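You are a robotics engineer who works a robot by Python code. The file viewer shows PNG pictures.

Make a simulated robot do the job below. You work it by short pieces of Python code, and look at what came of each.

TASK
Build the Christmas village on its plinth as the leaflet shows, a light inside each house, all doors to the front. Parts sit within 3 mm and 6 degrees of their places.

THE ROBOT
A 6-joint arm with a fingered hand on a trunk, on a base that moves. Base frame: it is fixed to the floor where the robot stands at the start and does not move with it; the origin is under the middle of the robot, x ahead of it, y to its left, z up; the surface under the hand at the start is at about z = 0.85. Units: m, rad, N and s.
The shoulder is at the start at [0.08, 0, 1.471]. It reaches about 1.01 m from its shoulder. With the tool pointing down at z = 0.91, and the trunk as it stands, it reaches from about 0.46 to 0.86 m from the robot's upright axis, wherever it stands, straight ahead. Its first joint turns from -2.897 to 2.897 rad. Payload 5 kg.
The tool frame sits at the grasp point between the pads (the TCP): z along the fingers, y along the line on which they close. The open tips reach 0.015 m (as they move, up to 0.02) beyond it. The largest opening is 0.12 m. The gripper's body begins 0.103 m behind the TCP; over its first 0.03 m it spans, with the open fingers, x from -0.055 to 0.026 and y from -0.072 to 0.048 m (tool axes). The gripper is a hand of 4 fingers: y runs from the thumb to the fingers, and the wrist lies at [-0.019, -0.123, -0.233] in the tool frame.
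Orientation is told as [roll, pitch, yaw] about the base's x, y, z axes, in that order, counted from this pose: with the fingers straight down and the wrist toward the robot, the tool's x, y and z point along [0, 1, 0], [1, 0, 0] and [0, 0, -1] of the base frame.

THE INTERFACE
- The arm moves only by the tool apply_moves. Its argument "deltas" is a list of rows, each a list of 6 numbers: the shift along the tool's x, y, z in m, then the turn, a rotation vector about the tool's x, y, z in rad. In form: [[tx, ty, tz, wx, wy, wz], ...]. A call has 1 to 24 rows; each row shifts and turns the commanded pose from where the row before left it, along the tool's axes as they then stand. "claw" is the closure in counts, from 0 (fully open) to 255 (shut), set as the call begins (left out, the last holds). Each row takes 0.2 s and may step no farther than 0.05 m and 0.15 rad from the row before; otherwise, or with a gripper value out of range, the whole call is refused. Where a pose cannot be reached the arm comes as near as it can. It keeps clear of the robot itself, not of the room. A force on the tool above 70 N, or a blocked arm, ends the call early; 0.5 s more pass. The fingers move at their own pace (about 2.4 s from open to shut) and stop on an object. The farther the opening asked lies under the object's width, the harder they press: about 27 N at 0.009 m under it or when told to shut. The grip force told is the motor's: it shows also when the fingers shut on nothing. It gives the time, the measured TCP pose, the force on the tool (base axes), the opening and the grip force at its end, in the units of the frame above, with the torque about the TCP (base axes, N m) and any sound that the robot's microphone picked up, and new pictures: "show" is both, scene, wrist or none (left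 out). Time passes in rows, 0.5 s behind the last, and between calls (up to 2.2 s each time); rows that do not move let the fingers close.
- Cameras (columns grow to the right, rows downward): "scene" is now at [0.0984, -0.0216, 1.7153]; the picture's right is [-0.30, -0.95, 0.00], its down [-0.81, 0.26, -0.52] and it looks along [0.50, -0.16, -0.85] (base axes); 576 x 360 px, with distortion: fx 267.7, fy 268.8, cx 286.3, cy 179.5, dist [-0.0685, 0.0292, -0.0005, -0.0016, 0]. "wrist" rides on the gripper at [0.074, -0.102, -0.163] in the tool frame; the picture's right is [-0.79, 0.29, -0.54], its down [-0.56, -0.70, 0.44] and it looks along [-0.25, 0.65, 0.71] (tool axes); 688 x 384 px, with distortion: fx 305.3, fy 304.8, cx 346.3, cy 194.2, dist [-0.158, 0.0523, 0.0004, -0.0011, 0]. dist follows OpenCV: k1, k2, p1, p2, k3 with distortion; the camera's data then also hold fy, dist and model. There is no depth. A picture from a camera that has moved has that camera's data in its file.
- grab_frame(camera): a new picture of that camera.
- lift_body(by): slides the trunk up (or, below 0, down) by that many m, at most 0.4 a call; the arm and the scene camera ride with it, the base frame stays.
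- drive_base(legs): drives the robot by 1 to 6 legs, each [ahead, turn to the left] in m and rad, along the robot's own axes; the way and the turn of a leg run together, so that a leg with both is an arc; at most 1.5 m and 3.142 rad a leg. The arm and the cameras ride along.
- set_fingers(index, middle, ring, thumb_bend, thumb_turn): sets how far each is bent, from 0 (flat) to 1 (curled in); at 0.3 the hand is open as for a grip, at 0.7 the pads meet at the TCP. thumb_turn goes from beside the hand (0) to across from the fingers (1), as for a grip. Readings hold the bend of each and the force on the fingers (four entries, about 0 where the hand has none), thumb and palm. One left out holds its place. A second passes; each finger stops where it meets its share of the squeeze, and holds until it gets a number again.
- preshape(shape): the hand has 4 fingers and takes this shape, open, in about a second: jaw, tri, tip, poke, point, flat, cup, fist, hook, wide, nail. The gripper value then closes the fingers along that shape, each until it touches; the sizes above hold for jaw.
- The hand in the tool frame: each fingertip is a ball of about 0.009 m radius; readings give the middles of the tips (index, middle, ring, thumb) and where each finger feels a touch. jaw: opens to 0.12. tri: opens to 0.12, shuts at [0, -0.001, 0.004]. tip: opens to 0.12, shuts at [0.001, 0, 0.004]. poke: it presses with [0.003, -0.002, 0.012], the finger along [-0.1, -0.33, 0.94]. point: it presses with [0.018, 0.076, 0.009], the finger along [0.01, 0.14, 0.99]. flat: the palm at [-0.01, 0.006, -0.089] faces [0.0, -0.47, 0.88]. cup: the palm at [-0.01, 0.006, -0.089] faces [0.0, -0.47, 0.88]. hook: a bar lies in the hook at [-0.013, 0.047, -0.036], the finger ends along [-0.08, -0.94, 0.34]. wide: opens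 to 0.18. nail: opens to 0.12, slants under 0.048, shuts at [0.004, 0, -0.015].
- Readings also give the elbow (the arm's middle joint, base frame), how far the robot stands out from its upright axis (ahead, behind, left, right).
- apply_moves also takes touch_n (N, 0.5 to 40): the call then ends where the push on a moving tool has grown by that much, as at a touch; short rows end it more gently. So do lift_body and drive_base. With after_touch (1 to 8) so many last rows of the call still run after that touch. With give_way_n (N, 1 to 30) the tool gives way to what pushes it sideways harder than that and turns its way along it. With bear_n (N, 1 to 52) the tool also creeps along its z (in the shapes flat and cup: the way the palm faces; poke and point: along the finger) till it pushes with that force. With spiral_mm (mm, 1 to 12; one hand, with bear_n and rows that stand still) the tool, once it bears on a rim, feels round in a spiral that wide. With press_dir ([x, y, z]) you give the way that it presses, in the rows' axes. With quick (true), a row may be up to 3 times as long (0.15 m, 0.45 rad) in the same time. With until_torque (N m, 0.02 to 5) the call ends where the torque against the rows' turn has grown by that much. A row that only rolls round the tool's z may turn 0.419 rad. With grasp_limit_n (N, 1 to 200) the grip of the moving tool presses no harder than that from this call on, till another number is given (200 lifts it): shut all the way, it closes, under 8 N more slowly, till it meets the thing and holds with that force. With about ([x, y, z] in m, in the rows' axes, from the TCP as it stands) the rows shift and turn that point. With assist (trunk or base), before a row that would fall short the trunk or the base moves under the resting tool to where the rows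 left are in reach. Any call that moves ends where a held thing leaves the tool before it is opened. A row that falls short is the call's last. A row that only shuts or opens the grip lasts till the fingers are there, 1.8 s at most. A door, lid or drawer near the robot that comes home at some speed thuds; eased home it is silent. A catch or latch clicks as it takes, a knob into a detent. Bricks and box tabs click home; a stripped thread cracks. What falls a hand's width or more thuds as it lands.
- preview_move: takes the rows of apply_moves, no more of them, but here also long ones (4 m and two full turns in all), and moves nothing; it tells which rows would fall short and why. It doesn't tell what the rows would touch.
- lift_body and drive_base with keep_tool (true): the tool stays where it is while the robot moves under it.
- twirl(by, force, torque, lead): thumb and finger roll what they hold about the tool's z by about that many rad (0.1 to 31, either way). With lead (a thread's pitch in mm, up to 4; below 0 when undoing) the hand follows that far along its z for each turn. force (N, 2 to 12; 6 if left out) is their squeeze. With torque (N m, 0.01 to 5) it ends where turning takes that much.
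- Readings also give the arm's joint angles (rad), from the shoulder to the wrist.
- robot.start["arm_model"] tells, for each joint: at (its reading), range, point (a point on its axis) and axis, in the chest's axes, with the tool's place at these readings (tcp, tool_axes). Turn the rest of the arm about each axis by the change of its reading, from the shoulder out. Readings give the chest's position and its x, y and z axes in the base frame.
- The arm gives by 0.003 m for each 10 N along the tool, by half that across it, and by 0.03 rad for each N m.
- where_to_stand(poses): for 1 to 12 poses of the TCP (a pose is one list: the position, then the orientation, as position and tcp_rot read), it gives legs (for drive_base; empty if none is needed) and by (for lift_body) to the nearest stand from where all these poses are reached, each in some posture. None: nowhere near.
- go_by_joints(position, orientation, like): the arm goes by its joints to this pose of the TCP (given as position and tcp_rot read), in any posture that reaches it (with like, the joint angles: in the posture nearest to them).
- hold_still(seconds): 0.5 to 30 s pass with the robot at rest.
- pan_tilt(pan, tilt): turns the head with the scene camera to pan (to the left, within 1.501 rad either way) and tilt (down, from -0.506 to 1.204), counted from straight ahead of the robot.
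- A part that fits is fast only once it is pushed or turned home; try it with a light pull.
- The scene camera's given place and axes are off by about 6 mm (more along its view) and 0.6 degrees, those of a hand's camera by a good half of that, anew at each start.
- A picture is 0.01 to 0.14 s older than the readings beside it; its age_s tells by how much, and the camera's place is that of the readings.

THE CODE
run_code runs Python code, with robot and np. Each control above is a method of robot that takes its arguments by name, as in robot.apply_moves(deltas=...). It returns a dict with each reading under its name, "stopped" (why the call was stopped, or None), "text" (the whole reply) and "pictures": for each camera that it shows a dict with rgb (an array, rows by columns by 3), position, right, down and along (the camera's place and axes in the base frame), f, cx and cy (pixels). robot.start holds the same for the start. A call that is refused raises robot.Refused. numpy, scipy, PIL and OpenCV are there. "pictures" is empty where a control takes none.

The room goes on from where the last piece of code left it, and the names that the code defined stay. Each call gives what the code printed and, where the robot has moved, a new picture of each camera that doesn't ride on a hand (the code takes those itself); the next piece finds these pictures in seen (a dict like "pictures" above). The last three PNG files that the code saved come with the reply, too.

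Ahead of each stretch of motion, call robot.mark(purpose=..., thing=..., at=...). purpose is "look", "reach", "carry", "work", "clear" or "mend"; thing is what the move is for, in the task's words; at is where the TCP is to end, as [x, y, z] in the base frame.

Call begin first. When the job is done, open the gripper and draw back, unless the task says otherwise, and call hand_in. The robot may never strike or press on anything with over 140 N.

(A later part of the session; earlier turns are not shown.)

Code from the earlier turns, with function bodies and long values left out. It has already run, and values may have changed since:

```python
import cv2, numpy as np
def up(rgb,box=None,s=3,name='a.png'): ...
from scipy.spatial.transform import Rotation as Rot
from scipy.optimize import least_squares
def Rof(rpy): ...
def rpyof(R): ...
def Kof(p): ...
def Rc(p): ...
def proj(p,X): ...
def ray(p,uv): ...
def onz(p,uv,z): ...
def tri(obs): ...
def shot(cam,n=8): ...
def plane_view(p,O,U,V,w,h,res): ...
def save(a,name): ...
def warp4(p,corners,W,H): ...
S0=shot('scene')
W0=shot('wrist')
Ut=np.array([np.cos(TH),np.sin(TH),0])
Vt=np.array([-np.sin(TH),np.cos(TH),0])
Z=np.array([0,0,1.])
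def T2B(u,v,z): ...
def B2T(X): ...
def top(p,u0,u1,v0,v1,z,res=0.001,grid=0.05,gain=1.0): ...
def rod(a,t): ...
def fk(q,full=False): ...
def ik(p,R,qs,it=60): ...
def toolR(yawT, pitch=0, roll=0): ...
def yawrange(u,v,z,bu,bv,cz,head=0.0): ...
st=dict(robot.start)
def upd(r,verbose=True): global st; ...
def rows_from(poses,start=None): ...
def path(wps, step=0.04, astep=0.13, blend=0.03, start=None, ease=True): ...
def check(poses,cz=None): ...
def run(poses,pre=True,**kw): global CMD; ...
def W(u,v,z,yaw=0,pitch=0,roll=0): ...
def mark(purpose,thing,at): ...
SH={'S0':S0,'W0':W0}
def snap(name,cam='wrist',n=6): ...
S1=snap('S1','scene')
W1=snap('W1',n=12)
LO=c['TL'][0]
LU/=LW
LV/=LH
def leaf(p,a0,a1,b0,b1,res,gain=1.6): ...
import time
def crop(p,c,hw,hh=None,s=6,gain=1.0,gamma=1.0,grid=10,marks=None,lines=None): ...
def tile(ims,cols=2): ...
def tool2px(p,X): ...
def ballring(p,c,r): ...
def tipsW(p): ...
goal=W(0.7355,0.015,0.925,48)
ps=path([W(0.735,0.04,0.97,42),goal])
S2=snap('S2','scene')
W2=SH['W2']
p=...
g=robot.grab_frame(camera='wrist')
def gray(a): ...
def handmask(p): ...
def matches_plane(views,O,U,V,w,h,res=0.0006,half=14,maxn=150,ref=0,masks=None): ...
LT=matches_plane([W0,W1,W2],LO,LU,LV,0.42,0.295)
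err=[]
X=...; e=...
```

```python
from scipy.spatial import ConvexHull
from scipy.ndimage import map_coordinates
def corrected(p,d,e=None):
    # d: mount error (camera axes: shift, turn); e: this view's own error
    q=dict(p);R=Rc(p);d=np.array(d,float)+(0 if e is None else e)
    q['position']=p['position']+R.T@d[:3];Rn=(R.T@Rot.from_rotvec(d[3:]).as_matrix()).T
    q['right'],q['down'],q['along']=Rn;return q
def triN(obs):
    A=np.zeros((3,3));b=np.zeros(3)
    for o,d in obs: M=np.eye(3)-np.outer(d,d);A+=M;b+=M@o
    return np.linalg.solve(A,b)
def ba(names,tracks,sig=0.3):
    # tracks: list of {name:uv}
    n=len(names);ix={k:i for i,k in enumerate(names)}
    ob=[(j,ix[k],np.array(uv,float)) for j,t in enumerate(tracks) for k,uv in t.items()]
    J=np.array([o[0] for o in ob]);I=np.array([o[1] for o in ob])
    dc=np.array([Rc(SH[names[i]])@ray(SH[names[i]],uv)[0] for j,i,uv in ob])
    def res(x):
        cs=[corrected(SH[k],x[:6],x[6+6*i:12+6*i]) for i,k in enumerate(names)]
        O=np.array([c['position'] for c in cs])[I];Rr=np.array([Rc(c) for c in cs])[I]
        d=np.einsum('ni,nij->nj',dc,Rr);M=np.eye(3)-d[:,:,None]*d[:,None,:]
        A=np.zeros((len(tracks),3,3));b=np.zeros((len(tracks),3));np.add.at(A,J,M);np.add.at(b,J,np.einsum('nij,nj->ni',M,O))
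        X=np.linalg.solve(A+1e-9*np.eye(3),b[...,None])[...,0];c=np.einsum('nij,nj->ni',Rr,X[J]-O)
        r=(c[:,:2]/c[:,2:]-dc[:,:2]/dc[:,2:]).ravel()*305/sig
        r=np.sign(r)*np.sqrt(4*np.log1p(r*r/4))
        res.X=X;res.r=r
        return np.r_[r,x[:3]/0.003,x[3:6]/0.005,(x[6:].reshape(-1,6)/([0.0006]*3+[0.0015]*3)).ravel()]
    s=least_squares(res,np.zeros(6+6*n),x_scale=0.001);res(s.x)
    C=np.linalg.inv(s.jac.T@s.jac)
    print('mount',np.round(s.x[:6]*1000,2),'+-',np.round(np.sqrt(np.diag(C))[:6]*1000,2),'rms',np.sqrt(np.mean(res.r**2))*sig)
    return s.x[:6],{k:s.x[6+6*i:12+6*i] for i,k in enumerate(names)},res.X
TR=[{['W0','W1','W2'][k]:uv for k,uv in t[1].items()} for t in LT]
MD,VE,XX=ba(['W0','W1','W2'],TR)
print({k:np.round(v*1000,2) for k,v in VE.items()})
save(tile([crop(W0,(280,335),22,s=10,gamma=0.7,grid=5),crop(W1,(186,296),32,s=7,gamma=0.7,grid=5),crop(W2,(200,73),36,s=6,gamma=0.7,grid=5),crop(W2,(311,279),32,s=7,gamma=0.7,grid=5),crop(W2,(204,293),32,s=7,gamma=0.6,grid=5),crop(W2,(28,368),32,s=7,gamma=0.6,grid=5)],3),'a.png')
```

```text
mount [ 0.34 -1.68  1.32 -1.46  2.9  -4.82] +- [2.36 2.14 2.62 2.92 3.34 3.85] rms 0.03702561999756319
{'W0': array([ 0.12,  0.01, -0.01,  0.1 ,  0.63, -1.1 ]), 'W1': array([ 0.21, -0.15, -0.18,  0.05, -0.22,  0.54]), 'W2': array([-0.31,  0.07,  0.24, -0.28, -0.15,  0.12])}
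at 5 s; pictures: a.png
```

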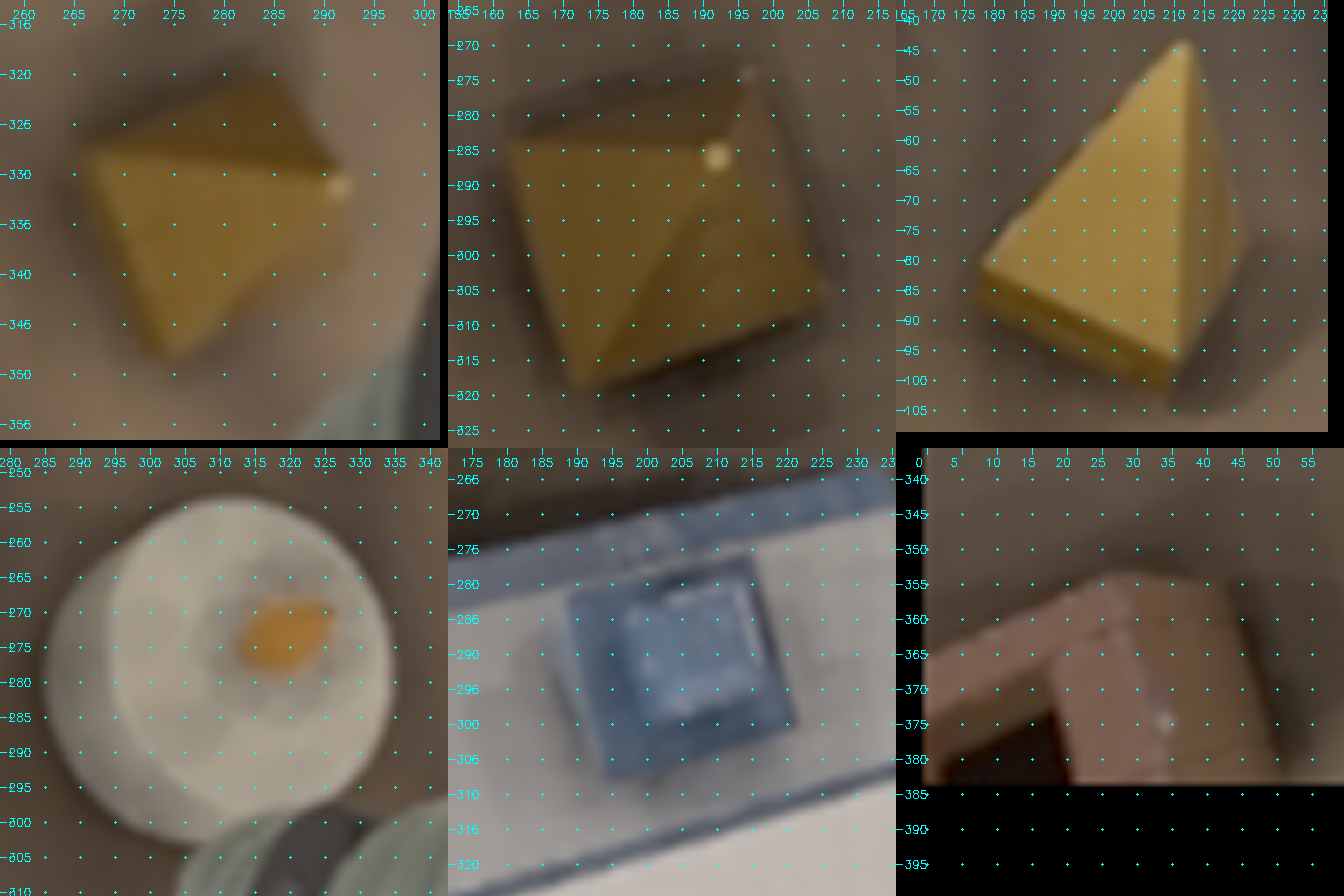

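```python
P={'zm':0.853,'L.r':0.019,'L.h':0.02};OBJ={}
def place(n,X):
    X=np.asarray(X,float);a=np.radians(P[n+'.a']);c,s=np.cos(a),np.sin(a)
    z0=P[n+'.z'] if n+'.z' in P else P['zm']
    if n+'.tx' in P: X=X@Rot.from_rotvec(np.radians([P[n+'.tx'],P[n+'.ty'],0])).as_matrix().T
    T=np.stack([P[n+'.u']+c*X[...,0]-s*X[...,1],P[n+'.v']+s*X[...,0]+c*X[...,1],z0+X[...,2]],-1)
    return T@np.array([Ut,Vt,Z])
def rect(d,w,z,u=0,v=0): return np.array([[u-d/2,v-w/2,z],[u+d/2,v-w/2,z],[u+d/2,v+w/2,z],[u-d/2,v+w/2,z]])
def circ(r,z,u=0,v=0,n=36): t=np.arange(n)*2*np.pi/n;return np.c_[u+r*np.cos(t),v+r*np.sin(t),np.full(n,z)]
def loop(V): return [np.stack([V,np.roll(V,-1,0)],1)]
def link(A,B): return [np.stack([A,np.broadcast_to(B,A.shape)],1)]
# each shape gives edges (n,2,3) and convex pieces, in its own frame: x back, y left, door at -x
def sh_light(k):
    r,h=P['L.r'],P['L.h'];A,B=circ(r,0),circ(r,h);return loop(A)+loop(B),[np.r_[A,B]]
def sh_house(k):
    d,w,h,t=[P[k+'.'+x] for x in 'dwht'];A,B=rect(d,w,0),rect(d,w,h)
    return loop(A)+loop(B)+link(A,B)+loop(rect(d-2*t,w-2*t,h)),[np.r_[A,B]]
def sh_spire(k):
    w,e,h=[P[k+'.'+x] for x in 'weh'];A,B=rect(w,w,0),rect(w,w,e);C=rect(P[k+'.t'],P[k+'.t'],h)
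    return loop(A)+loop(B)+link(B,C),[np.r_[A,B,C]]
def add(n,shape,k,u,v,a=0,**dims):
    OBJ[n]=(shape,k);P[n+'.u']=u;P[n+'.v']=v;P[n+'.a']=a
    for x in dims: P[k+'.'+x]=dims[x]
def geom(n):
    E,H=globals()['sh_'+OBJ[n][0]](OBJ[n][1]);return place(n,np.concatenate(E)),H
def hulls(ns): return [ConvexHull(place(n,h)).equations for n in ns for h in geom(n)[1]]
for i in range(6): P['m%d'%i]=MD[i];P['s%d'%i]=0.
def cam(v):
    p=SH[v];pre='s' if p['rgb'].shape[1]<600 else 'm'
    for i in range(6): P.setdefault('%s.e%d'%(v,i),0.)
    return corrected(p,[P[pre+str(i)] for i in range(6)],np.array([P['%s.e%d'%(v,i)] for i in range(6)]))
def occl(o,X,HS,eps=0.0004):
    d=X-o;L=np.linalg.norm(d,axis=1);hid=np.zeros(len(X),bool)
    for Eq in HS:
        den=d@Eq[:,:3].T;num=-(Eq[:,:3]@o+Eq[:,3]+eps)
        with np.errstate(divide='ignore',invalid='ignore'): t=num/den
        t0=np.where(den<0,t,-np.inf).max(1);t1=np.where(den>0,t,np.inf).min(1)
        hid|=(t0<t1)&(t0<1)&(t1>0)
    return hid
def fingermask(p):
    m=np.zeros(p['rgb'].shape[:2],np.uint8)
    if m.shape[1]<600:
        for poly in p.get('masks',[]): cv2.fillPoly(m,[np.array(poly)],1)
        return m>0
    cv2.fillPoly(m,[np.array([(688,200),(600,155),(520,138),(460,108),(425,114),(372,143),(360,165),(385,215),(362,260),(355,292),(360,355),(410,358),(490,290),(540,384),(688,384)])],1)
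    c=corrected(p,[P['m%d'%i] for i in range(6)]);tp=np.array(p['st']['fingertips'])
    for i,base in ((0,(375,165)),(1,(400,190)),(3,(365,322))):
        if tp[i][2]<-0.03: continue
        q=tool2px(p,tp[i]+[0,0,0.003]);rr=14 if i<3 else 19
        cv2.line(m,tuple(int(x) for x in q),base,1,2*rr+2)
        if i==3: cv2.line(m,tuple(int(x) for x in tool2px(p,tp[i]+[0,-0.008,-0.014])),base,1,50)
        if i==0: cv2.line(m,tuple(int(x) for x in tool2px(p,tp[i]+[0,0.006,-0.025])),base,1,36)
    for poly in p.get('masks',[]): cv2.fillPoly(m,[np.array(poly)],1)
    return m>0
def samples(v,n,occ,sp=3.0):
    c=cam(v);E=geom(n)[0];uv=proj(c,E);L=np.linalg.norm(uv[:,1]-uv[:,0],axis=1);I=[];T=[]
    for i,l in enumerate(L):
        if not np.isfinite(l) or l>900: continue
        k=max(1,int(l/sp));t=(np.arange(k)+0.5)/k
        if l>12: t=t[(t*l>2.5)&((1-t)*l>2.5)]
        I+=[i]*len(t);T+=list(t)
    I=np.array(I,int);T=np.array(T)[:,None];X=E[I,0]*(1-T)+E[I,1]*T;q=proj(c,X)
    tn=proj(c,X+(E[I,1]-E[I,0])*0.01)-q;tn/=np.linalg.norm(tn,axis=1,keepdims=True)+1e-12;nr=np.c_[-tn[:,1],tn[:,0]]
    H,Wd=c['rgb'].shape[:2];ok=(q[:,0]>4)&(q[:,0]<Wd-5)&(q[:,1]>4)&(q[:,1]<H-5)&(((X-c['position'])@c['along'])/np.linalg.norm(X-c['position'],axis=1)>0.5)
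    ok&=~occl(c['position'],X,hulls(occ));fm=fingermask(SH[v]);qi=np.clip(np.round(q).astype(int),0,[Wd-1,H-1]);ok&=~fm[qi[:,1],qi[:,0]]
    return I[ok],T[ok],q[ok],nr[ok]
def measure(v,n,occ,rad=3.0,thr=1.5):
    I,T,q,nr=samples(v,n,occ)
    if len(I)==0: return None
    im=np.asarray(SH[v]['rgb'],np.float32);s=np.arange(-rad-1,rad+1.01,0.25);tn=np.c_[nr[:,1],-nr[:,0]]
    pr=0
    for o in (-1,0,1):
        xy=q[:,None]+s[None,:,None]*nr[:,None]+o*tn[:,None]
        pr=pr+np.stack([cv2.remap(im[...,k],xy[...,0].astype(np.float32),xy[...,1].astype(np.float32),cv2.INTER_CUBIC) for k in range(3)],-1)/3
    g=np.linalg.norm(pr[:,4:]-pr[:,:-4],axis=2)/1.73;ss=s[2:-2]
    pk=(g[:,1:-1]>=g[:,:-2])&(g[:,1:-1]>g[:,2:]);sc=np.where(pk,np.sqrt(g[:,1:-1])*np.exp(-ss[1:-1]**2/(2*rad**2)),0)
    j=sc.argmax(1)+1;a=np.arange(len(j));g0,g1,g2=g[a,j-1],g[a,j],g[a,j+1]
    off=ss[j]+0.25*0.5*(g0-g2)/np.minimum(g0-2*g1+g2,-1e-6);ok=(sc.max(1)>0)&(g1>thr)
    return dict(v=v,n=n,I=I[ok],T=T[ok],m=(q+off[:,None]*nr)[ok],nr=nr[ok],w=np.clip(g1[ok]/8,0.3,1))
def sigma_of(k):
    if k[0] in 'ms' and k[1:].isdigit(): return 0.,(0.003 if int(k[1])<3 else 0.005)*(2 if k[0]=='s' else 1)
    if k[-2]=='e' and k[-1].isdigit(): return 0.,(0.0006 if int(k[-1])<3 else 0.0015)
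    return None
def fit(pairs,free,occ=None,rads=(4,2.5,1.5),tracks=None,prior={},show=True,keep=None):
    occ=occ if occ is not None else list(OBJ)
    for v,n in pairs: cam(v)
    for rad in rads:
        M=[m for m in (measure(v,n,occ if n in occ else occ+[n],rad) for v,n in pairs) if m is not None and len(m['I'])]
        x0=np.array([P[k] for k in free]);sc=np.array([1. if k.split('.')[-1] in('a','tx','ty') else 0.001 for k in free])
        pri=[prior.get(k) or sigma_of(k) or (P[k],10*s_) for k,s_ in zip(free,sc)];pm=np.array([a for a,b in pri]);ps_=np.array([b for a,b in pri])
        vs=set(m['v'] for m in M)|set(k for t in (tracks or []) for k in t)
        if tracks:
            ob=[(j,k,uv) for j,t in enumerate(tracks) for k,uv in t.items()];J=np.array([o[0] for o in ob]);vn=list(vs);VI=np.array([vn.index(o[1]) for o in ob])
            dc=np.array([Rc(SH[k])@ray(SH[k],uv)[0] for j,k,uv in ob])
        def res(x):
            for k,y in zip(free,x*sc+x0): P[k]=y
            cs={v:cam(v) for v in vs};G={n:geom(n)[0] for n in set(m['n'] for m in M)};rs=[]
            for m in M:
                E=G[m['n']];m['r']=((proj(cs[m['v']],E[m['I'],0]*(1-m['T'])+E[m['I'],1]*m['T'])-m['m'])*m['nr']).sum(1)
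                rs.append(np.sign(m['r'])*np.sqrt(np.log1p((m['r']/0.5)**2))*m['w']*0.5)
            if tracks:
                O=np.array([cs[k]['position'] for k in vn])[VI];Rr=np.array([Rc(cs[k]) for k in vn])[VI]
                d=np.einsum('ni,nij->nj',dc,Rr);Mm=np.eye(3)-d[:,:,None]*d[:,None,:]
                A=np.zeros((len(tracks),3,3));b=np.zeros((len(tracks),3));np.add.at(A,J,Mm);np.add.at(b,J,np.einsum('nij,nj->ni',Mm,O))
                X=np.linalg.solve(A+1e-9*np.eye(3),b[...,None])[...,0];c=np.einsum('nij,nj->ni',Rr,X[J]-O)
                r=(c[:,:2]/c[:,2:]-dc[:,:2]/dc[:,2:]).ravel()*305/0.25;rs.append(np.sign(r)*np.sqrt(4*np.log1p(r*r/4)))
            return np.concatenate(rs+[(x*sc+x0-pm)/ps_])
        s=least_squares(res,np.zeros(len(free)),diff_step=None,max_nfev=25,jac=lambda x:(lambda r0:np.array([(res(x+1e-3*e)-r0)/1e-3 for e in np.eye(len(x))]).T)(res(x)));res(s.x)
    sd=np.sqrt(np.diag(np.linalg.inv(s.jac.T@s.jac)))
    if show:
        print(' '.join('%s=%.2f(%.2f)'%(k,P[k]/c,e) for k,c,e in zip(free,sc,sd) if show==2 or not(k[-2]=='e' and k[-1].isdigit())))
        print(' '.join('%s/%s:n%d,%.2f'%(m['v'],m['n'],len(m['I']),np.median(np.abs(m['r']))) for m in M))
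    return M
def overlay(v,ns,s=None,pad=14,gamma=0.7,size=640,gain=1.0,dots=True,grid=10):
    c=cam(v);q=np.concatenate([proj(c,geom(n)[0]).reshape(-1,2) for n in ns]);H,Wd=c['rgb'].shape[:2];q=np.clip(q,0,[Wd,H])
    lo,hi=q.min(0)-pad,q.max(0)+pad;hw,hh=np.ceil((hi-lo)/2);s=s or max(1,int(size/(2*max(hw,hh))));ce=np.round((lo+hi)/2)
    im=crop(c,ce,hw,hh,s=s,gamma=gamma,gain=gain,grid=grid if s>3 else 50);o=np.array([int(round(ce[0]-hw)),int(round(ce[1]-hh))])
    if dots:
        for n in ns:
            for x in samples(v,n,list(OBJ),sp=2.0)[2]: cv2.circle(im,tuple(int(round(t*16)) for t in ((x-o+0.5)*s-0.5)),18,(0,255,0),-1,cv2.LINE_AA,4)
    return im
def ve(*vs): return ['%s.e%d'%(v,i) for v in vs for i in range(6)]
def po(*ns): return [n+'.'+x for n in ns for x in 'uva']
MOUNT=['m%d'%i for i in range(6)]
for k in VE:
    for i in range(6): P['%s.e%d'%(k,i)]=VE[k][i]
X,e=tri([(cam('W0'),(291.5,331)),(cam('W1'),(192,286)),(cam('W2'),(211.5,44.5))]);print('spire tip',B2T(X),e)
print(B2T(onz(cam('W2'),[(178,81),(209.5,97),(222,77)],0.859)))
print('white top',[ (z,np.round(B2T(onz(cam('W2'),[(64,96),(217,129),(210,215),(21,195)],z)),4)) for z in (0.92,0.93)]); print('bottom',B2T(onz(cam('W2'),[(58,251),(189,258)],0.853)))
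print('blue',tri([(cam('W0'),(202,195)),(cam('W1'),(38,101))]),tri([(cam('W0'),(216,234)),(cam('W1'),(136,101))]))
```

```text
spire tip [0.67874613 0.20978401 0.91825398] [array([ 0., -0.]), array([ 0.2, -0.1]), array([-0.3, -0. ])]
[[0.66273392 0.2226084  0.859     ]
 [0.69057014 0.2065047  0.859     ]
 [0.70705709 0.23651324 0.859     ]]
white top [(0.92, array([[0.5868, 0.1386, 0.92  ],
       [0.6714, 0.1213, 0.92  ],
       [0.6575, 0.059 , 0.92  ],
       [0.5732, 0.0769, 0.92  ]])), (0.93, array([[0.5882, 0.1299, 0.93  ],
       [0.668 , 0.1136, 0.93  ],
       [0.6549, 0.055 , 0.93  ],
       [0.5755, 0.0718, 0.93  ]]))]
bottom [[0.5759268  0.0700379  0.853     ]
 [0.65405643 0.05299932 0.853     ]]
blue (array([0.79677777, 0.24103244, 0.90114315]), [array([-6.6, 10.3]), array([ 13.5, -15.3])]) (array([0.79367448, 0.18527836, 0.91885277]), [array([16. , -9.4]), array([-28.1,  12. ])])
at 5 s; pictures: none, as the robot has not moved
```

```python
print(B2T(onz(cam('W2'),[(178,81),(209.5,97),(222,77)],0.866)),B2T(onz(cam('W1'),[(162,284),(173,319),(207,307),(197,274)],0.866)))
print('blue',[ (z,np.round(B2T(onz(cam('W0'),[(202,195),(243,189),(257,227),(216,234)],z)),4),np.round(B2T(onz(cam('W1'),[(24,39),(123,49),(136,101),(38,101)],z)),4)) for z in (0.945,0.955)])
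add('L1','light','L',0.7355,0.015)
add('SP','spire','SP',0.6787,0.2098,-30,w=0.031,e=0.008,h=0.065,t=0.002)
add('HW','house','HW',0.6217,0.0925,-101.5,d=0.06,w=0.081,h=0.077,t=0.004)
save(tile([overlay('W2',['L1']),overlay('W2',['SP']),overlay('W2',['HW']),overlay('W1',['SP'])]),'a.png')
```

```text
[[0.6612094  0.21560007 0.866     ]
 [0.68820545 0.19998242 0.866     ]
 [0.70419479 0.22908523 0.866     ]] [[0.67502293 0.23123635 0.866     ]
 [0.66017068 0.20341567 0.866     ]
 [0.68592495 0.18891612 0.866     ]
 [0.70164619 0.21608102 0.866     ]]
blue [(0.945, array([[0.7169, 0.4133, 0.945 ],
       [0.7655, 0.3867, 0.945 ],
       [0.7396, 0.3364, 0.945 ],
       [0.6936, 0.3647, 0.945 ]]), array([[0.7155, 0.4224, 0.945 ],
       [0.7682, 0.3964, 0.945 ],
       [0.7419, 0.3456, 0.945 ],
       [0.6897, 0.3732, 0.945 ]])), (0.955, array([[0.7121, 0.4108, 0.955 ],
       [0.7595, 0.385 , 0.955 ],
       [0.7342, 0.3361, 0.955 ],
       [0.6895, 0.3636, 0.955 ]]), array([[0.7112, 0.4123, 0.955 ],
       [0.7615, 0.3875, 0.955 ],
       [0.7364, 0.339 , 0.955 ],
       [0.6866, 0.3653, 0.955 ]]))]
at 5 s; pictures: a.png
```

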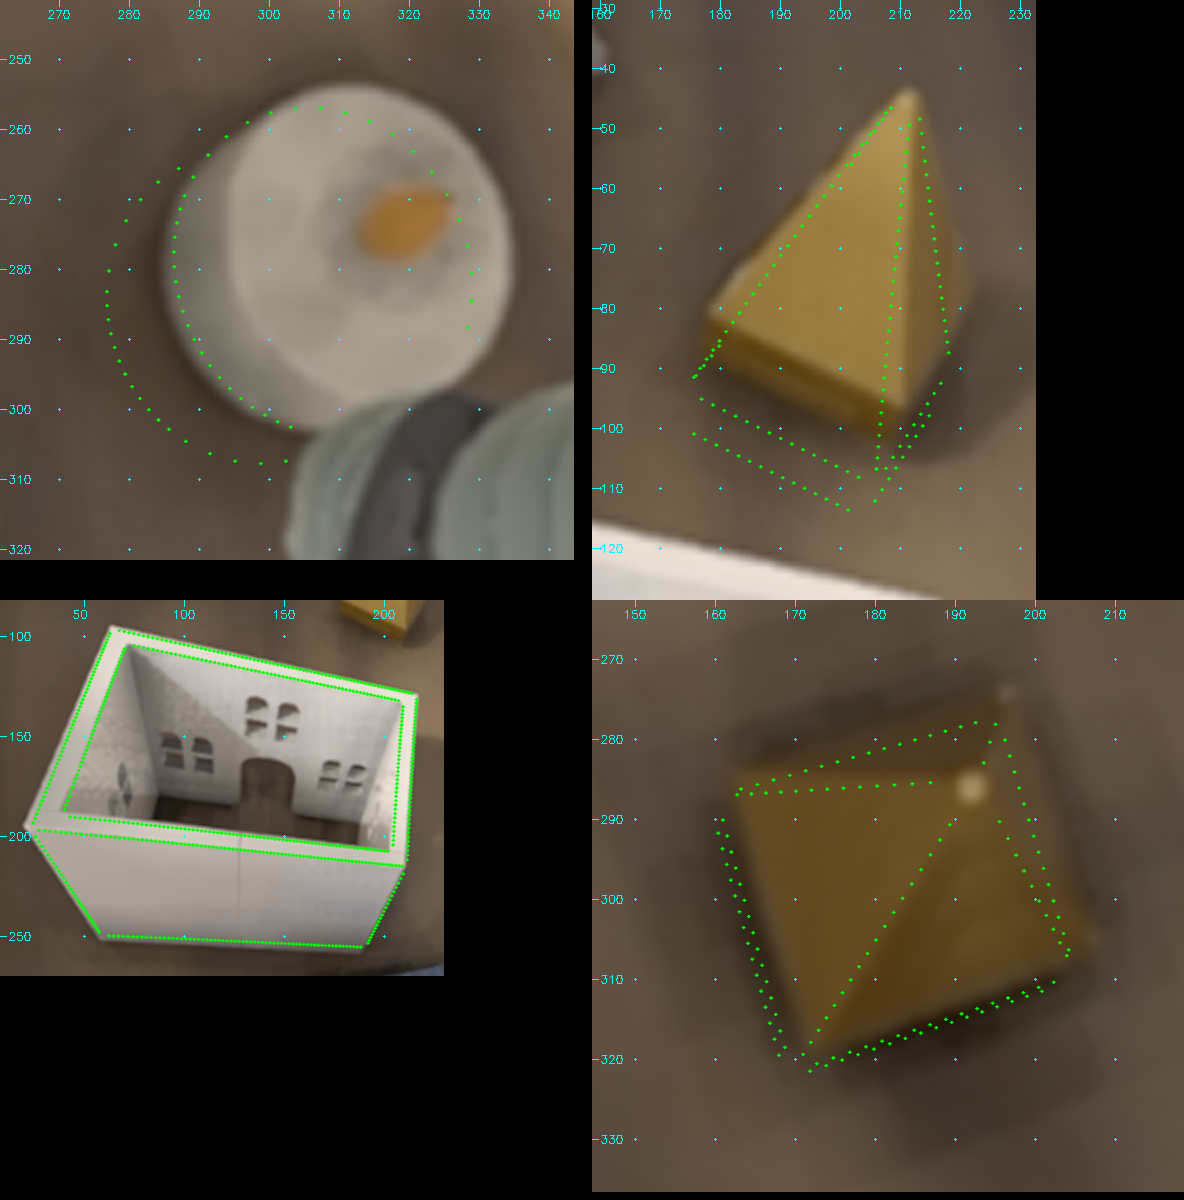

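```python
P['zm']=0.864;P['SP.h']=0.055;P['SP.e']=0.008;P['L.h']=0.018;P['L1.u']=0.7345;P['L1.v']=0.017;P['L.r']=0.018
fit([('W2','L1'),('W1','L1'),('W0','L1')],['L1.u','L1.v','L.r','L.h','zm'],rads=(5,3,2))
P['SP.z']=0.864
fit([('W2','SP'),('W1','SP'),('W0','SP')],po('SP')+['SP.z','SP.w','SP.e','SP.h'],rads=(5,3,2))
save(tile([overlay('W2',['L1']),overlay('W2',['SP']),overlay('W1',['L1']),overlay('W1',['SP'])]),'a.png')
```

```text
L1.u=737.67(0.29) L1.v=15.87(0.19) L.r=18.04(0.15) L.h=16.55(0.69) zm=863.77(0.72)
W2/L1:n44,0.12 W1/L1:n28,0.21 W0/L1:n31,0.11
SP.u=678.78(0.14) SP.v=209.60(0.18) SP.a=-28.83(0.64) SP.z=869.95(0.70) SP.w=30.33(0.31) SP.e=8.31(0.76) SP.h=48.72(1.17)
W2/SP:n78,0.17 W1/SP:n83,0.27 W0/SP:n37,0.21
at 5 s; pictures: a.png
```

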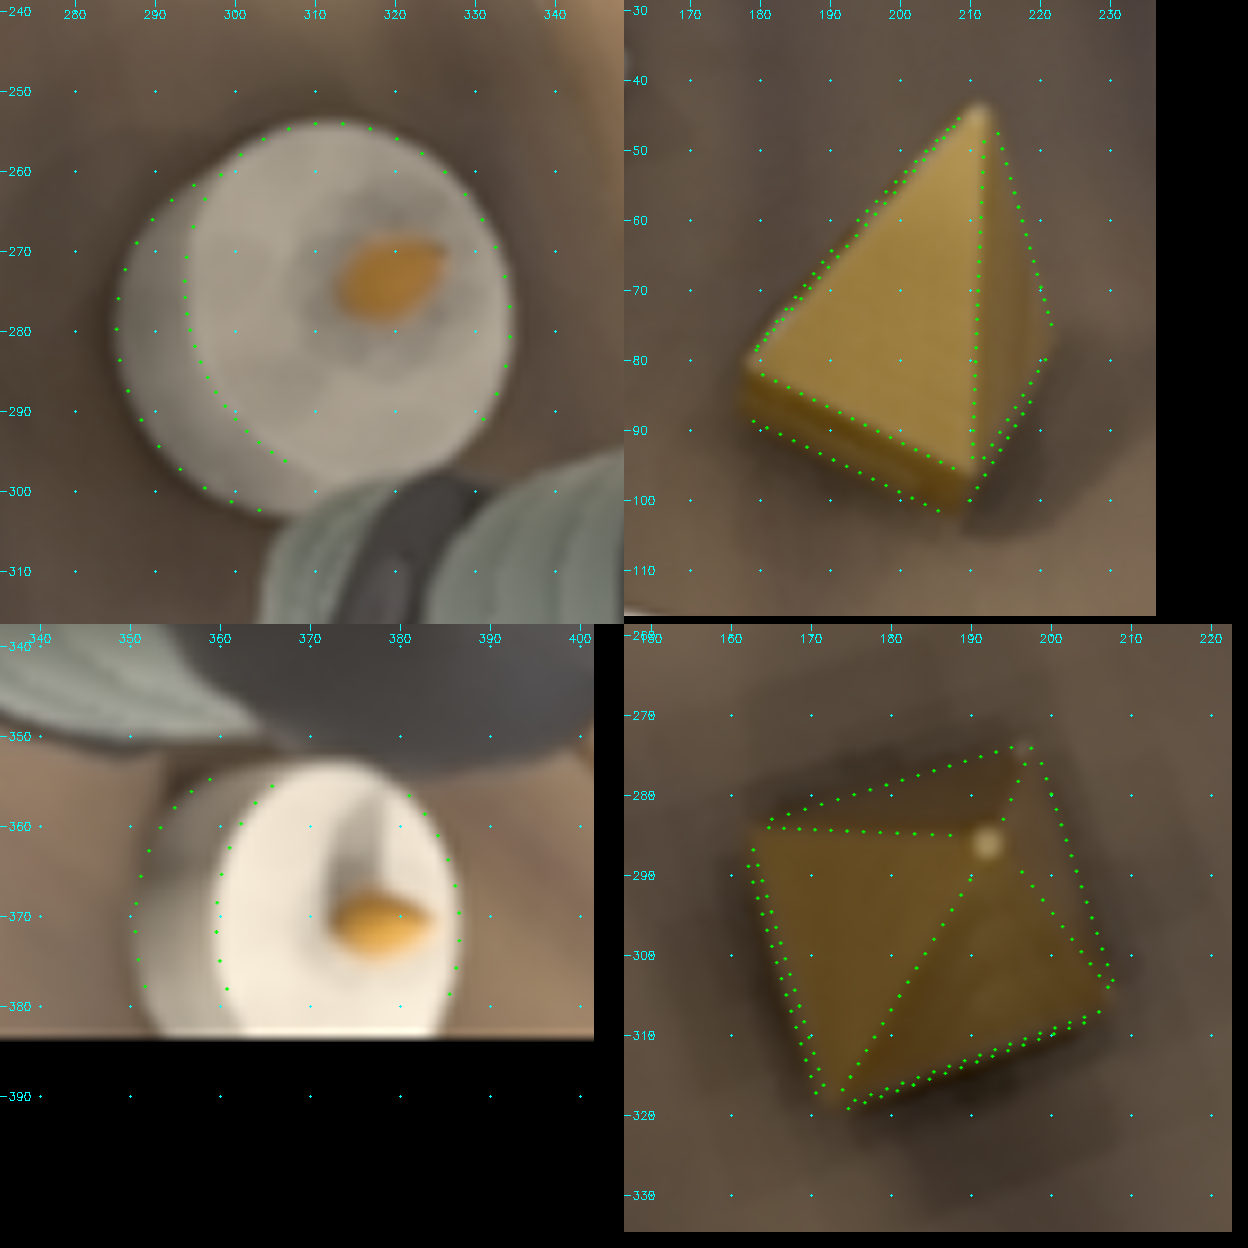

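```python
def init_house(n,v,uvs,z,door):
    # uvs: four outer top corners in order; door: rough heading (deg) of the house's back direction
    X=B2T(onz(cam(v),uvs,z))[:,:2];c=X.mean(0);e1=(X[1]-X[0]+X[2]-X[3])/2;e2=(X[2]-X[1]+X[3]-X[0])/2
    cands=[(np.degrees(np.arctan2(e[1],e[0])),np.linalg.norm(e),np.linalg.norm(o)) for e,o in((e1,e2),(-e1,e2),(e2,e1),(-e2,e1))]
    a,d,w=min(cands,key=lambda t:abs((t[0]-door+180)%360-180));add(n,'house',n,c[0],c[1],a,d=d,w=w,h=z-P['zm'],t=0.004);print(n,c,a,d,w)
init_house('HW','W2',[(64,96),(217,129),(210,215),(21,195)],0.938,-100)
init_house('HB','W1',[(24,39),(123,49),(136,101),(38,101)],0.958,150)
dims=lambda k,s:[k+'.'+x for x in s]
fit([('W2','HW')],po('HW')+dims('HW','dwht'),rads=(5,3,2))
fit([('W0','HB'),('W1','HB')],po('HB')+dims('HB','dwht'),rads=(6,3,2))
PAIRS=[('W2','L1'),('W1','L1'),('W0','L1'),('W2','SP'),('W1','SP'),('W0','SP'),('W2','HW'),('W0','HB'),('W1','HB'),('W2','HB')]
FREE=['L1.u','L1.v','L.r','L.h','zm']+po('SP','HW','HB')+['SP.z']+dims('SP','weh')+dims('HW','dwht')+dims('HB','dwht')
t0=time.time();fit(PAIRS,FREE+MOUNT+ve('W0','W1','W2'),rads=(2.5,1.5),tracks=TR,show=2);print(time.time()-t0)
save(tile([overlay('W2',['HW']),overlay('W0',['HB']),overlay('W1',['HB']),overlay('W2',['L1'])]),'a.png')
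```

```text
HW [0.62117    0.08751723] -102.47400478693572 0.056834832896278845 0.07721075655851103
HB [0.72245187 0.3735247 ] 152.96685847897172 0.055403784867596256 0.05307364230365464
HW.u=620.59(0.05) HW.v=85.30(0.17) HW.a=-102.19(0.09) HW.d=55.89(0.16) HW.w=75.68(0.17) HW.h=78.14(0.27) HW.t=4.21(0.06)
W2/HW:n395,0.11
HB.u=721.66(0.16) HB.v=373.22(0.23) HB.a=151.68(0.19) HB.d=55.97(0.16) HB.w=55.73(0.24) HB.h=93.93(0.30) HB.t=4.15(0.12)
W0/HB:n128,0.29 W1/HB:n242,0.12
L1.u=738.78(1.56) L1.v=16.76(1.50) L.r=18.02(0.18) L.h=16.93(0.62) zm=863.21(2.97) SP.u=680.28(1.64) SP.v=210.57(1.50) SP.a=-29.02(0.68) HW.u=621.73(1.75) HW.v=86.98(1.67) HW.a=-102.33(0.23) HB.u=723.61(1.80) HB.v=373.95(1.56) HB.a=151.57(0.28) SP.z=870.45(3.01) SP.w=30.23(0.33) SP.e=8.34(0.75) SP.h=48.83(1.18) HW.d=56.35(0.27) HW.w=76.15(0.35) HW.h=77.75(0.61) HW.t=4.22(0.06) HB.d=55.94(0.23) HB.w=55.82(0.29) HB.h=95.35(0.56) HB.t=4.11(0.11) m0=0.64(2.09) m1=-2.18(1.94) m2=1.91(2.38) m3=0.16(2.20) m4=4.37(2.27) m5=-0.89(2.91) W0.e0=0.14(0.50) W0.e1=0.31(0.55) W0.e2=-0.12(0.56) W0.e3=0.83(1.20) W0.e4=0.89(1.14) W0.e5=-0.83(0.98) W1.e0=0.34(0.48) W1.e1=-0.57(0.49) W1.e2=-0.21(0.46) W1.e3=-0.30(1.17) W1.e4=-1.05(1.11) W1.e5=0.75(0.96) W2.e0=-0.45(0.54) W2.e1=0.18(0.57) W2.e2=0.41(0.52) W2.e3=-0.51(1.31) W2.e4=0.55(1.14) W2.e5=0.01(1.08)
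W2/L1:n44,0.10 W1/L1:n28,0.18 W0/L1:n31,0.13 W2/SP:n77,0.17 W1/SP:n84,0.28 W0/SP:n33,0.15 W2/HW:n394,0.10 W0/HB:n128,0.16 W1/HB:n242,0.12 W2/HB:n21,0.26
4.746845006942749
at 5 s; pictures: a.png
```

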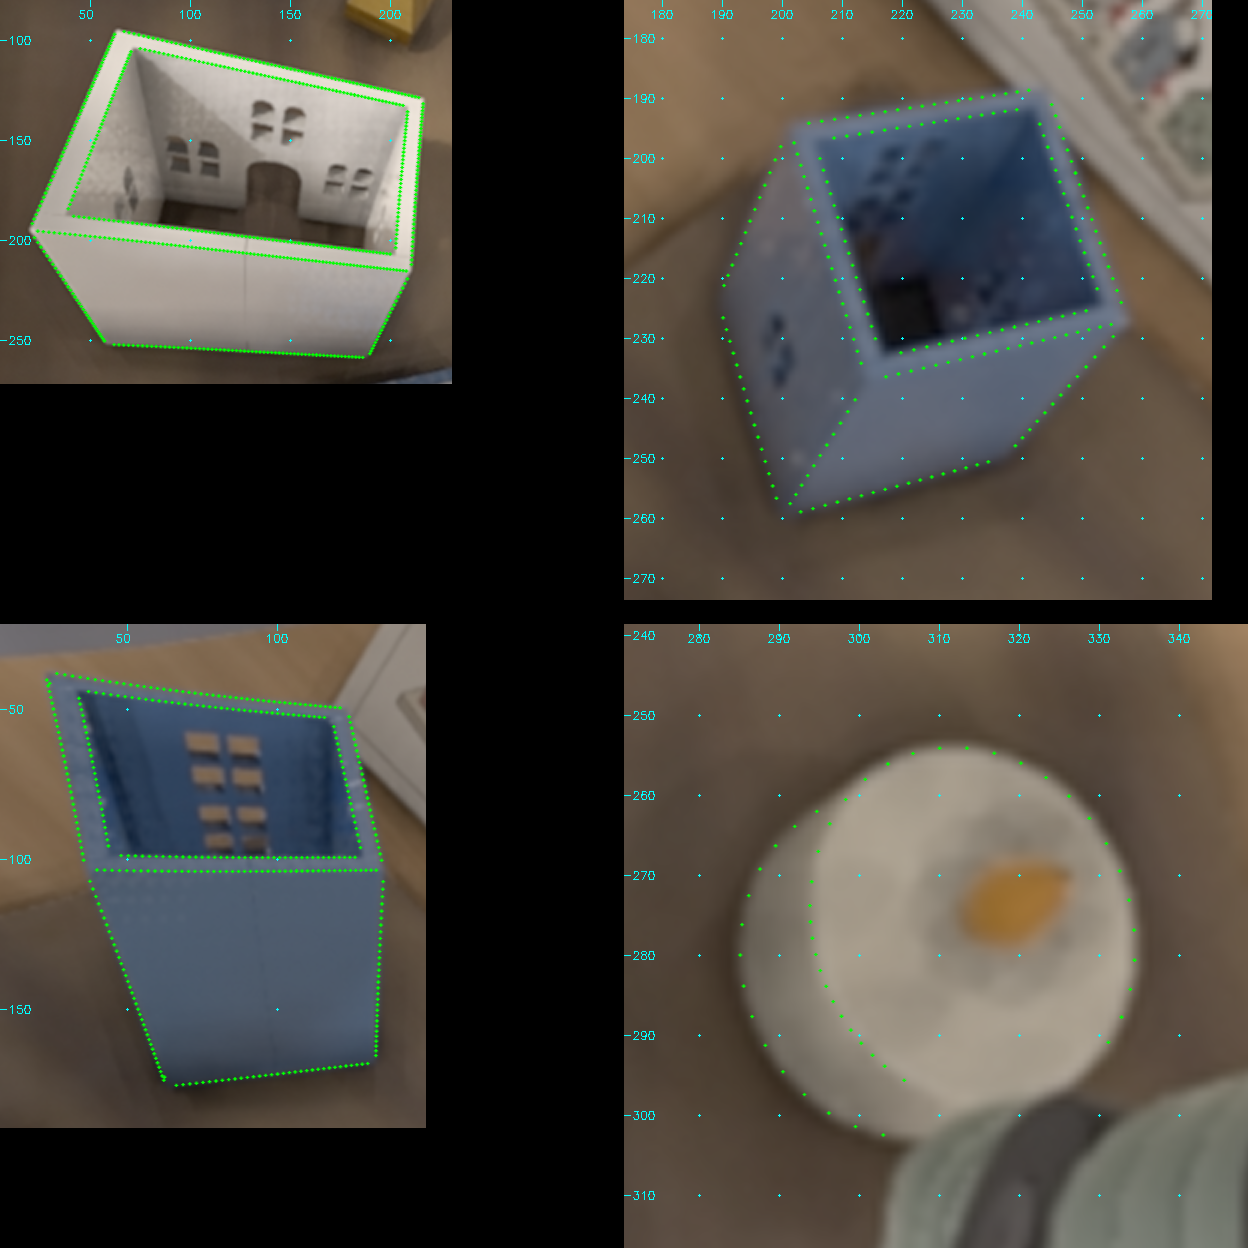

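```python
P['HB.a']-=270
ps=path([W(0.738,0.016,0.905,48),W(0.738,0.016,0.872,48)],step=0.005,blend=0.004,ease=False)
rows=rows_from(ps)+[[0,0,-0.0035,0,0,0]]
r=upd(robot.apply_moves(deltas=rows,touch_n=1.5,after_touch=1));print(r['text'])
p=snap('W3');up(p['rgb'],None,2,'a.png')
```

```text
t 7.6 T [0.7366 0.015  0.877 ] rpyT [ 0.11  0.   47.96] F [0.7, -0.1, 1.6] tq [0.03, -0.01, -0.02] gap 0.0547 grip 0.0 ff [0.2, 0.0, 0.0, 0.0, 0.5, 0.0] chest 1.4701 stopped: stopped in row 12: the force on the tool changed by as much as was asked; the commanded pose now lies on the row's line, as far along as the tool got {}
t: 7.6
position: [0.7203, -0.1549, 0.877]
tcp_rot: [0.002, 0.0, 0.605]
contact_force: [0.7, -0.1, 1.6]
torque: [0.03, -0.01, -0.02]
finger_gap: 0.0547
grip_force: 0.0
shape: tri
bend: [0.51, 0.51, 0.95, 0.52, 1.0]
finger forces: [0.2, 0.0, 0.0, 0.0, 0.5, 0.0]
fingertips: [[0.0106, 0.0369, 0.0052], [-0.0116, 0.0362, 0.0048], [-0.0336, -0.0077, -0.0657], [0.0004, -0.038, 0.0035]]
touch: [-, -, -, [0.0052, -0.043, 0.0152]]
joint angles: [0.41, 0.6, 0.0, 0.946, 0.576, -1.229, -1.122]
elbow: [0.3182, -0.1065, 1.1558]
joints allow a turn about the tool's z of: [2.443, -0.349]
trunk travel left (down, up): [-0.75, 0.09]
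robot x, y, heading: [0.0045, 0.0006, 0.001]
stands out: [0.799, 0.296, 0.338, 0.338]
chest position: [0.0003, -0.0014, 1.4701]
chest axes: [[1.0, 0.0, 0.0001], [0.0, 1.0, 0.0], [-0.0001, 0.0, 1.0]]
head pan, tilt: [-0.307, 1.019]
stopped in row 12: the force on the tool changed by as much as was asked; the commanded pose now lies on the row's line, as far along as the tool got
at 8 s; pictures: scene, a.png
```

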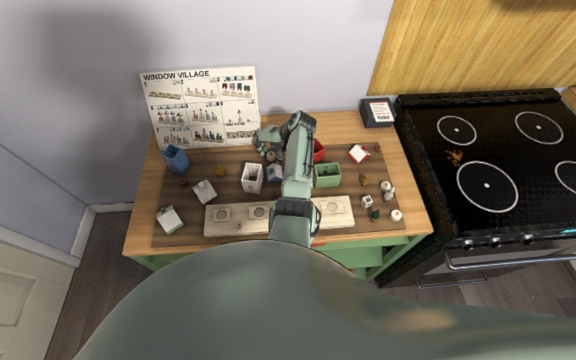

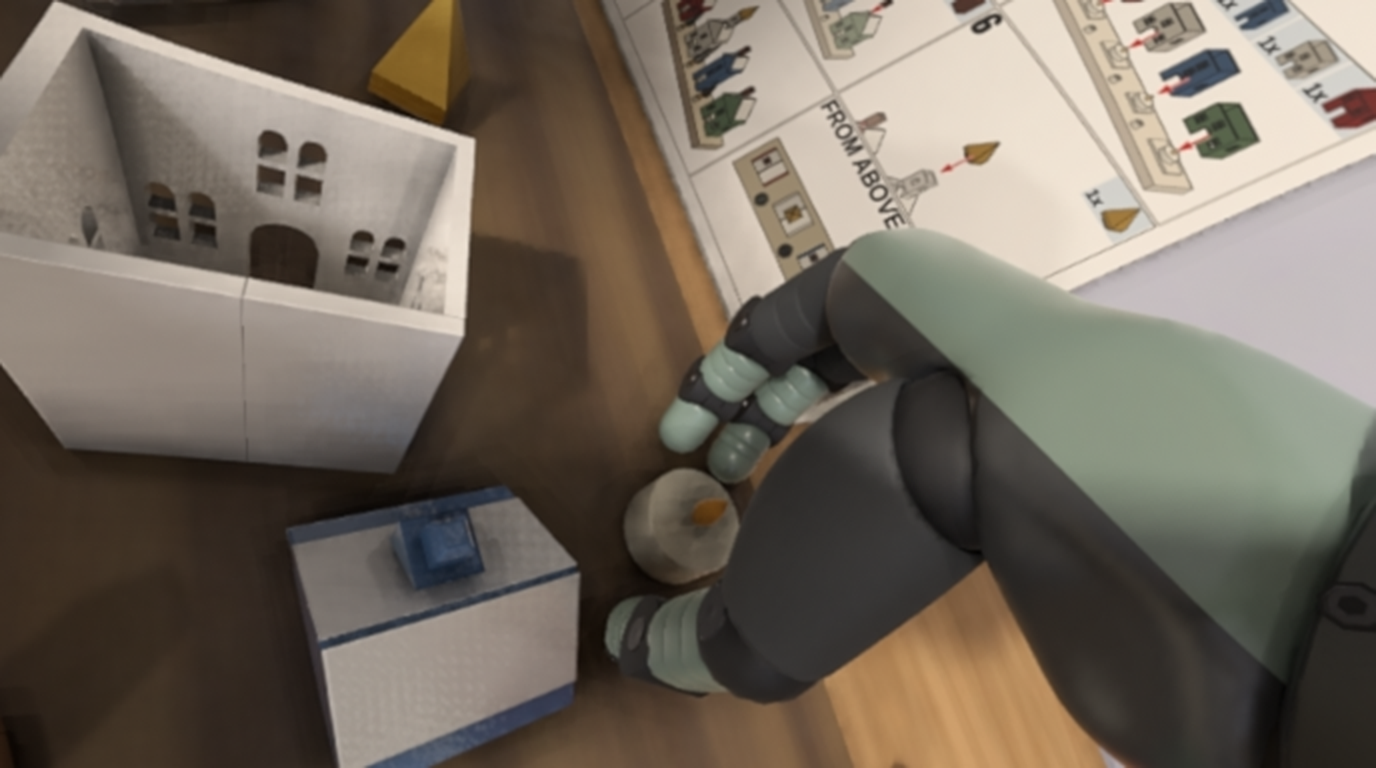

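```python
CMD=[T2B(0.738,0.016,0.877),toolR(48)]
pv=robot.preview_move(deltas=[[0,0,0,0,0,0]]);print(pv)
print(np.round(CMD[0]+np.array(st['fingertips'])@CMD[1].T,4)); print(np.round(tipsW(SH['W3']),4))
LT2=matches_plane([cam('W0'),cam('W1'),cam('W2'),cam('W3')],LO,LU,LV,0.42,0.295)
TR=[{['W0','W1','W2','W3'][k]:uv for k,uv in t[1].items()} for t in LT2];print(len(TR))
PAIRS+=[('W3','HW'),('W3','L1'),('W3','SP')]
fit(PAIRS,FREE+MOUNT+ve('W0','W1','W2','W3'),rads=(4,2.5,1.5),tracks=TR,prior={'zm':(0.862,0.001)},show=2)
def camtool(v):
    p=SH[v];s=p['st'];R=Rof(s['tcp_rot']);return R.T@(p['position']-s['position']),Rc(p)@R
for v in ('W0','W1','W2','W3'): print(np.round(camtool(v)[0],4))
```

```text
{'stopped': None, 'text': 'every row is in reach\nfingertips at the last pose, as now bent (base frame): [[0.745, -0.124, 0.872], [0.759, -0.143, 0.872], [0.734, -0.186, 0.943], [0.69, -0.176, 0.873]]', 'every row is in reach': '', 'fingertips at the last pose, as now bent (base frame)': [[0.745, -0.124, 0.872], [0.759, -0.143, 0.872], [0.734, -0.186, 0.943], [0.69, -0.176, 0.873]], 'pictures': {}}
[[ 0.7462 -0.1245  0.8718]
 [ 0.7583 -0.1431  0.8722]
 [ 0.7347 -0.1862  0.9427]
 [ 0.6904 -0.1755  0.8735]]
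[[ 0.7446 -0.1252  0.8718]
 [ 0.7567 -0.1438  0.8722]
 [ 0.7332 -0.187   0.9426]
 [ 0.6888 -0.1762  0.8735]]
191
L1.u=739.04(1.38) L1.v=16.82(1.36) L.r=18.02(0.14) L.h=16.87(0.46) zm=862.08(0.95) SP.u=680.27(1.43) SP.v=210.71(1.41) SP.a=-28.65(0.55) HW.u=621.82(1.53) HW.v=86.89(1.58) HW.a=-102.28(0.22) HB.u=723.37(1.63) HB.v=374.13(1.41) HB.a=-118.39(0.28) SP.z=868.60(1.09) SP.w=30.32(0.27) SP.e=9.07(0.41) SP.h=49.05(0.84) HW.d=56.36(0.22) HW.w=76.12(0.29) HW.h=77.69(0.39) HW.t=4.19(0.04) HB.d=55.83(0.28) HB.w=55.96(0.21) HB.h=95.49(0.48) HB.t=4.10(0.11) m0=0.24(1.35) m1=-1.72(1.47) m2=2.50(1.69) m3=0.24(2.05) m4=3.67(2.04) m5=-1.49(2.76) W0.e0=0.11(0.50) W0.e1=0.26(0.54) W0.e2=-0.10(0.55) W0.e3=0.89(1.18) W0.e4=0.82(1.11) W0.e5=-0.82(0.95) W1.e0=0.26(0.47) W1.e1=-0.61(0.48) W1.e2=-0.17(0.43) W1.e3=-0.01(1.15) W1.e4=-1.17(1.06) W1.e5=0.70(0.91) W2.e0=-0.53(0.41) W2.e1=0.32(0.41) W2.e2=0.69(0.39) W2.e3=0.04(1.00) W2.e4=1.07(0.95) W2.e5=-0.30(0.88) W3.e0=0.17(0.42) W3.e1=-0.04(0.42) W3.e2=-0.33(0.41) W3.e3=-0.89(1.01) W3.e4=-0.38(0.96) W3.e5=0.29(0.89)
W2/L1:n44,0.08 W1/L1:n26,0.20 W0/L1:n31,0.16 W2/SP:n76,0.18 W1/SP:n84,0.30 W0/SP:n32,0.15 W2/HW:n393,0.10 W0/HB:n128,0.15 W1/HB:n242,0.12 W2/HB:n21,0.22 W3/HW:n479,0.09 W3/L1:n39,0.17 W3/SP:n77,0.15
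[ 0.0741 -0.1033 -0.1641]
[ 0.0747 -0.1037 -0.1619]
[ 0.0754 -0.1026 -0.1645]
[ 0.0754 -0.1014 -0.1641]
at 8 s; pictures: scene
```

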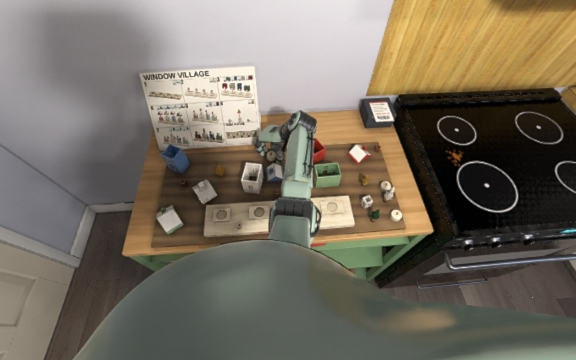

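```python
rng=np.random.default_rng(0)
def sync(n=10):
    global CMD
    p0,R0_=np.array(st['position'],float),Rof(st['tcp_rot']);t0=np.array(st['fingertips'],float);D=[]
    for i in range(n):
        d=np.r_[rng.uniform(-.03,.03,2),rng.uniform(-.04,0),rng.uniform(-.05,.05,2),(-1)**i*rng.uniform(0.15,0.3)]
        pv=robot.preview_move(deltas=[[float(x) for x in d]]);k=[k for k in pv if k.startswith('fingertips')]
        if k: D.append((d,np.array(pv[k[0]])))
    def res(x):
        R=R0_@Rot.from_rotvec(x[3:6]).as_matrix();t=t0+x[6:].reshape(4,3)
        return np.r_[np.concatenate([(p0+x[:3]+(d[:3]+t@Rot.from_rotvec(d[3:]).as_matrix().T)@R.T-y).ravel() for d,y in D])/0.0003,x[6:]/0.0005,(Rot.from_matrix(CMD[1].T@R).as_rotvec())/0.002]
    s=least_squares(res,np.zeros(18),x_scale=0.001);new=[p0+s.x[:3],R0_@Rot.from_rotvec(s.x[3:6]).as_matrix()]
    print('sync',np.round(B2T(new[0]),4),'vs old',np.round(B2T(new[0]-CMD[0])*1000,2),np.round(np.degrees(Rot.from_matrix(CMD[1].T@new[1]).as_rotvec()),2),'rms',round(float(np.sqrt(np.mean(s.fun[:12*len(D)]**2))),2))
    return new
t0=time.time();n_=sync();print(time.time()-t0)
CMD[0]=n_[0]
print('sites by scene',B2T(onz(S2,[(221,214),(259,211.5)],0.878)),B2T(onz(S0,[(295,209.5),(332,207)],0.878)))
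```

```text
sync [0.7377 0.0158 0.8769] vs old [-0.28 -0.15 -0.08] [-0.06 -0.03  0.  ] rms 0.84
1.3564047813415527
sites by scene [[0.4938802  0.19543404 0.878     ]
 [0.49379257 0.06549684 0.878     ]] [[ 0.49218283 -0.05802036  0.878     ]
 [ 0.49171544 -0.18686846  0.878     ]]
at 8 s; pictures: scene
```

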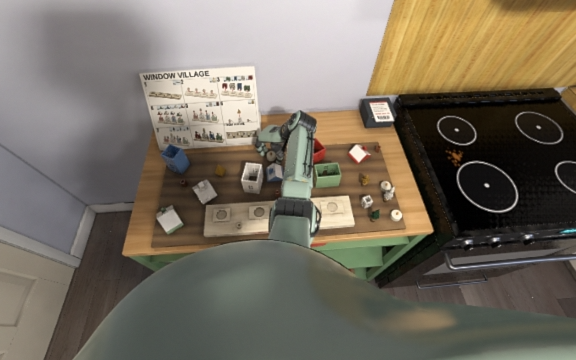

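```python
def still(n=1): return [(CMD[0].copy(),CMD[1].copy())]*n
def rel(du=0,dv=0,dz=0,dyaw=0,base=None):
    b=base or CMD;return (b[0]+T2B(du,dv,dz),Rot.from_euler('z',np.radians(dyaw)).as_matrix()@b[1])
g=W(0.7385,0.0165,0.8805,48)
r=run([g]*5,claw=255,grasp_limit_n=8);print(r['fingertips'],r.get('touch'))
assert 0.028<r['finger_gap']<0.04
goal=W(0.497,0.168,0.935,10)
ps=path([rel(dz=0.03),W(0.725,0.025,0.985,44),W(0.53,0.15,0.985,15),goal]);print(check(ps),len(ps))
mark('carry','first light',T2B(0.494,0.195,0.897))
r=run(ps);print(r['fingertips'])
p=snap('W4');up(p['rgb'],None,2,'a.png');S4=snap('S4','scene')
```

```text
t 9.1 T [0.7389 0.0169 0.8814] rpyT [ 0.11  0.   47.96] F [0.3, -1.0, 0.2] tq [-0.02, 0.01, 0.01] gap 0.029 grip 8.1 ff [2.5, 1.2, 0.0, 0.1, 3.7, 0.1] chest 1.4701 stopped: None {}
[[0.0113, 0.0205, 0.0049], [-0.0122, 0.0233, 0.004], [-0.0336, -0.0077, -0.0657], [-0.0003, -0.0265, 0.0026]] [[0.0081, 0.0145, 0.0049], [-0.0098, 0.0157, 0.0046], None, [-0.001, -0.0176, 0.0037]]
(np.float64(0.0), np.float64(0.434), array([-0.12, -0.11,  0.  ,  2.11, -0.11, -1.36,  0.16])) 12
t 12.0 T [0.4957 0.1686 0.9329] rpyT [ 0.23  0.   10.21] F [-0.1, 0.3, -0.2] tq [0.01, 0.04, 0.02] gap 0.0265 grip 8.3 ff [4.7, 3.3, 0.1, 0.0, 7.8, 0.0] chest 1.4701 stopped: None {}
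[[0.0107, 0.0201, 0.0054], [-0.0119, 0.0237, 0.0047], [-0.0331, -0.0049, -0.0781], [0.001, -0.0258, 0.0041]]
at 12 s; pictures: scene, a.png
```

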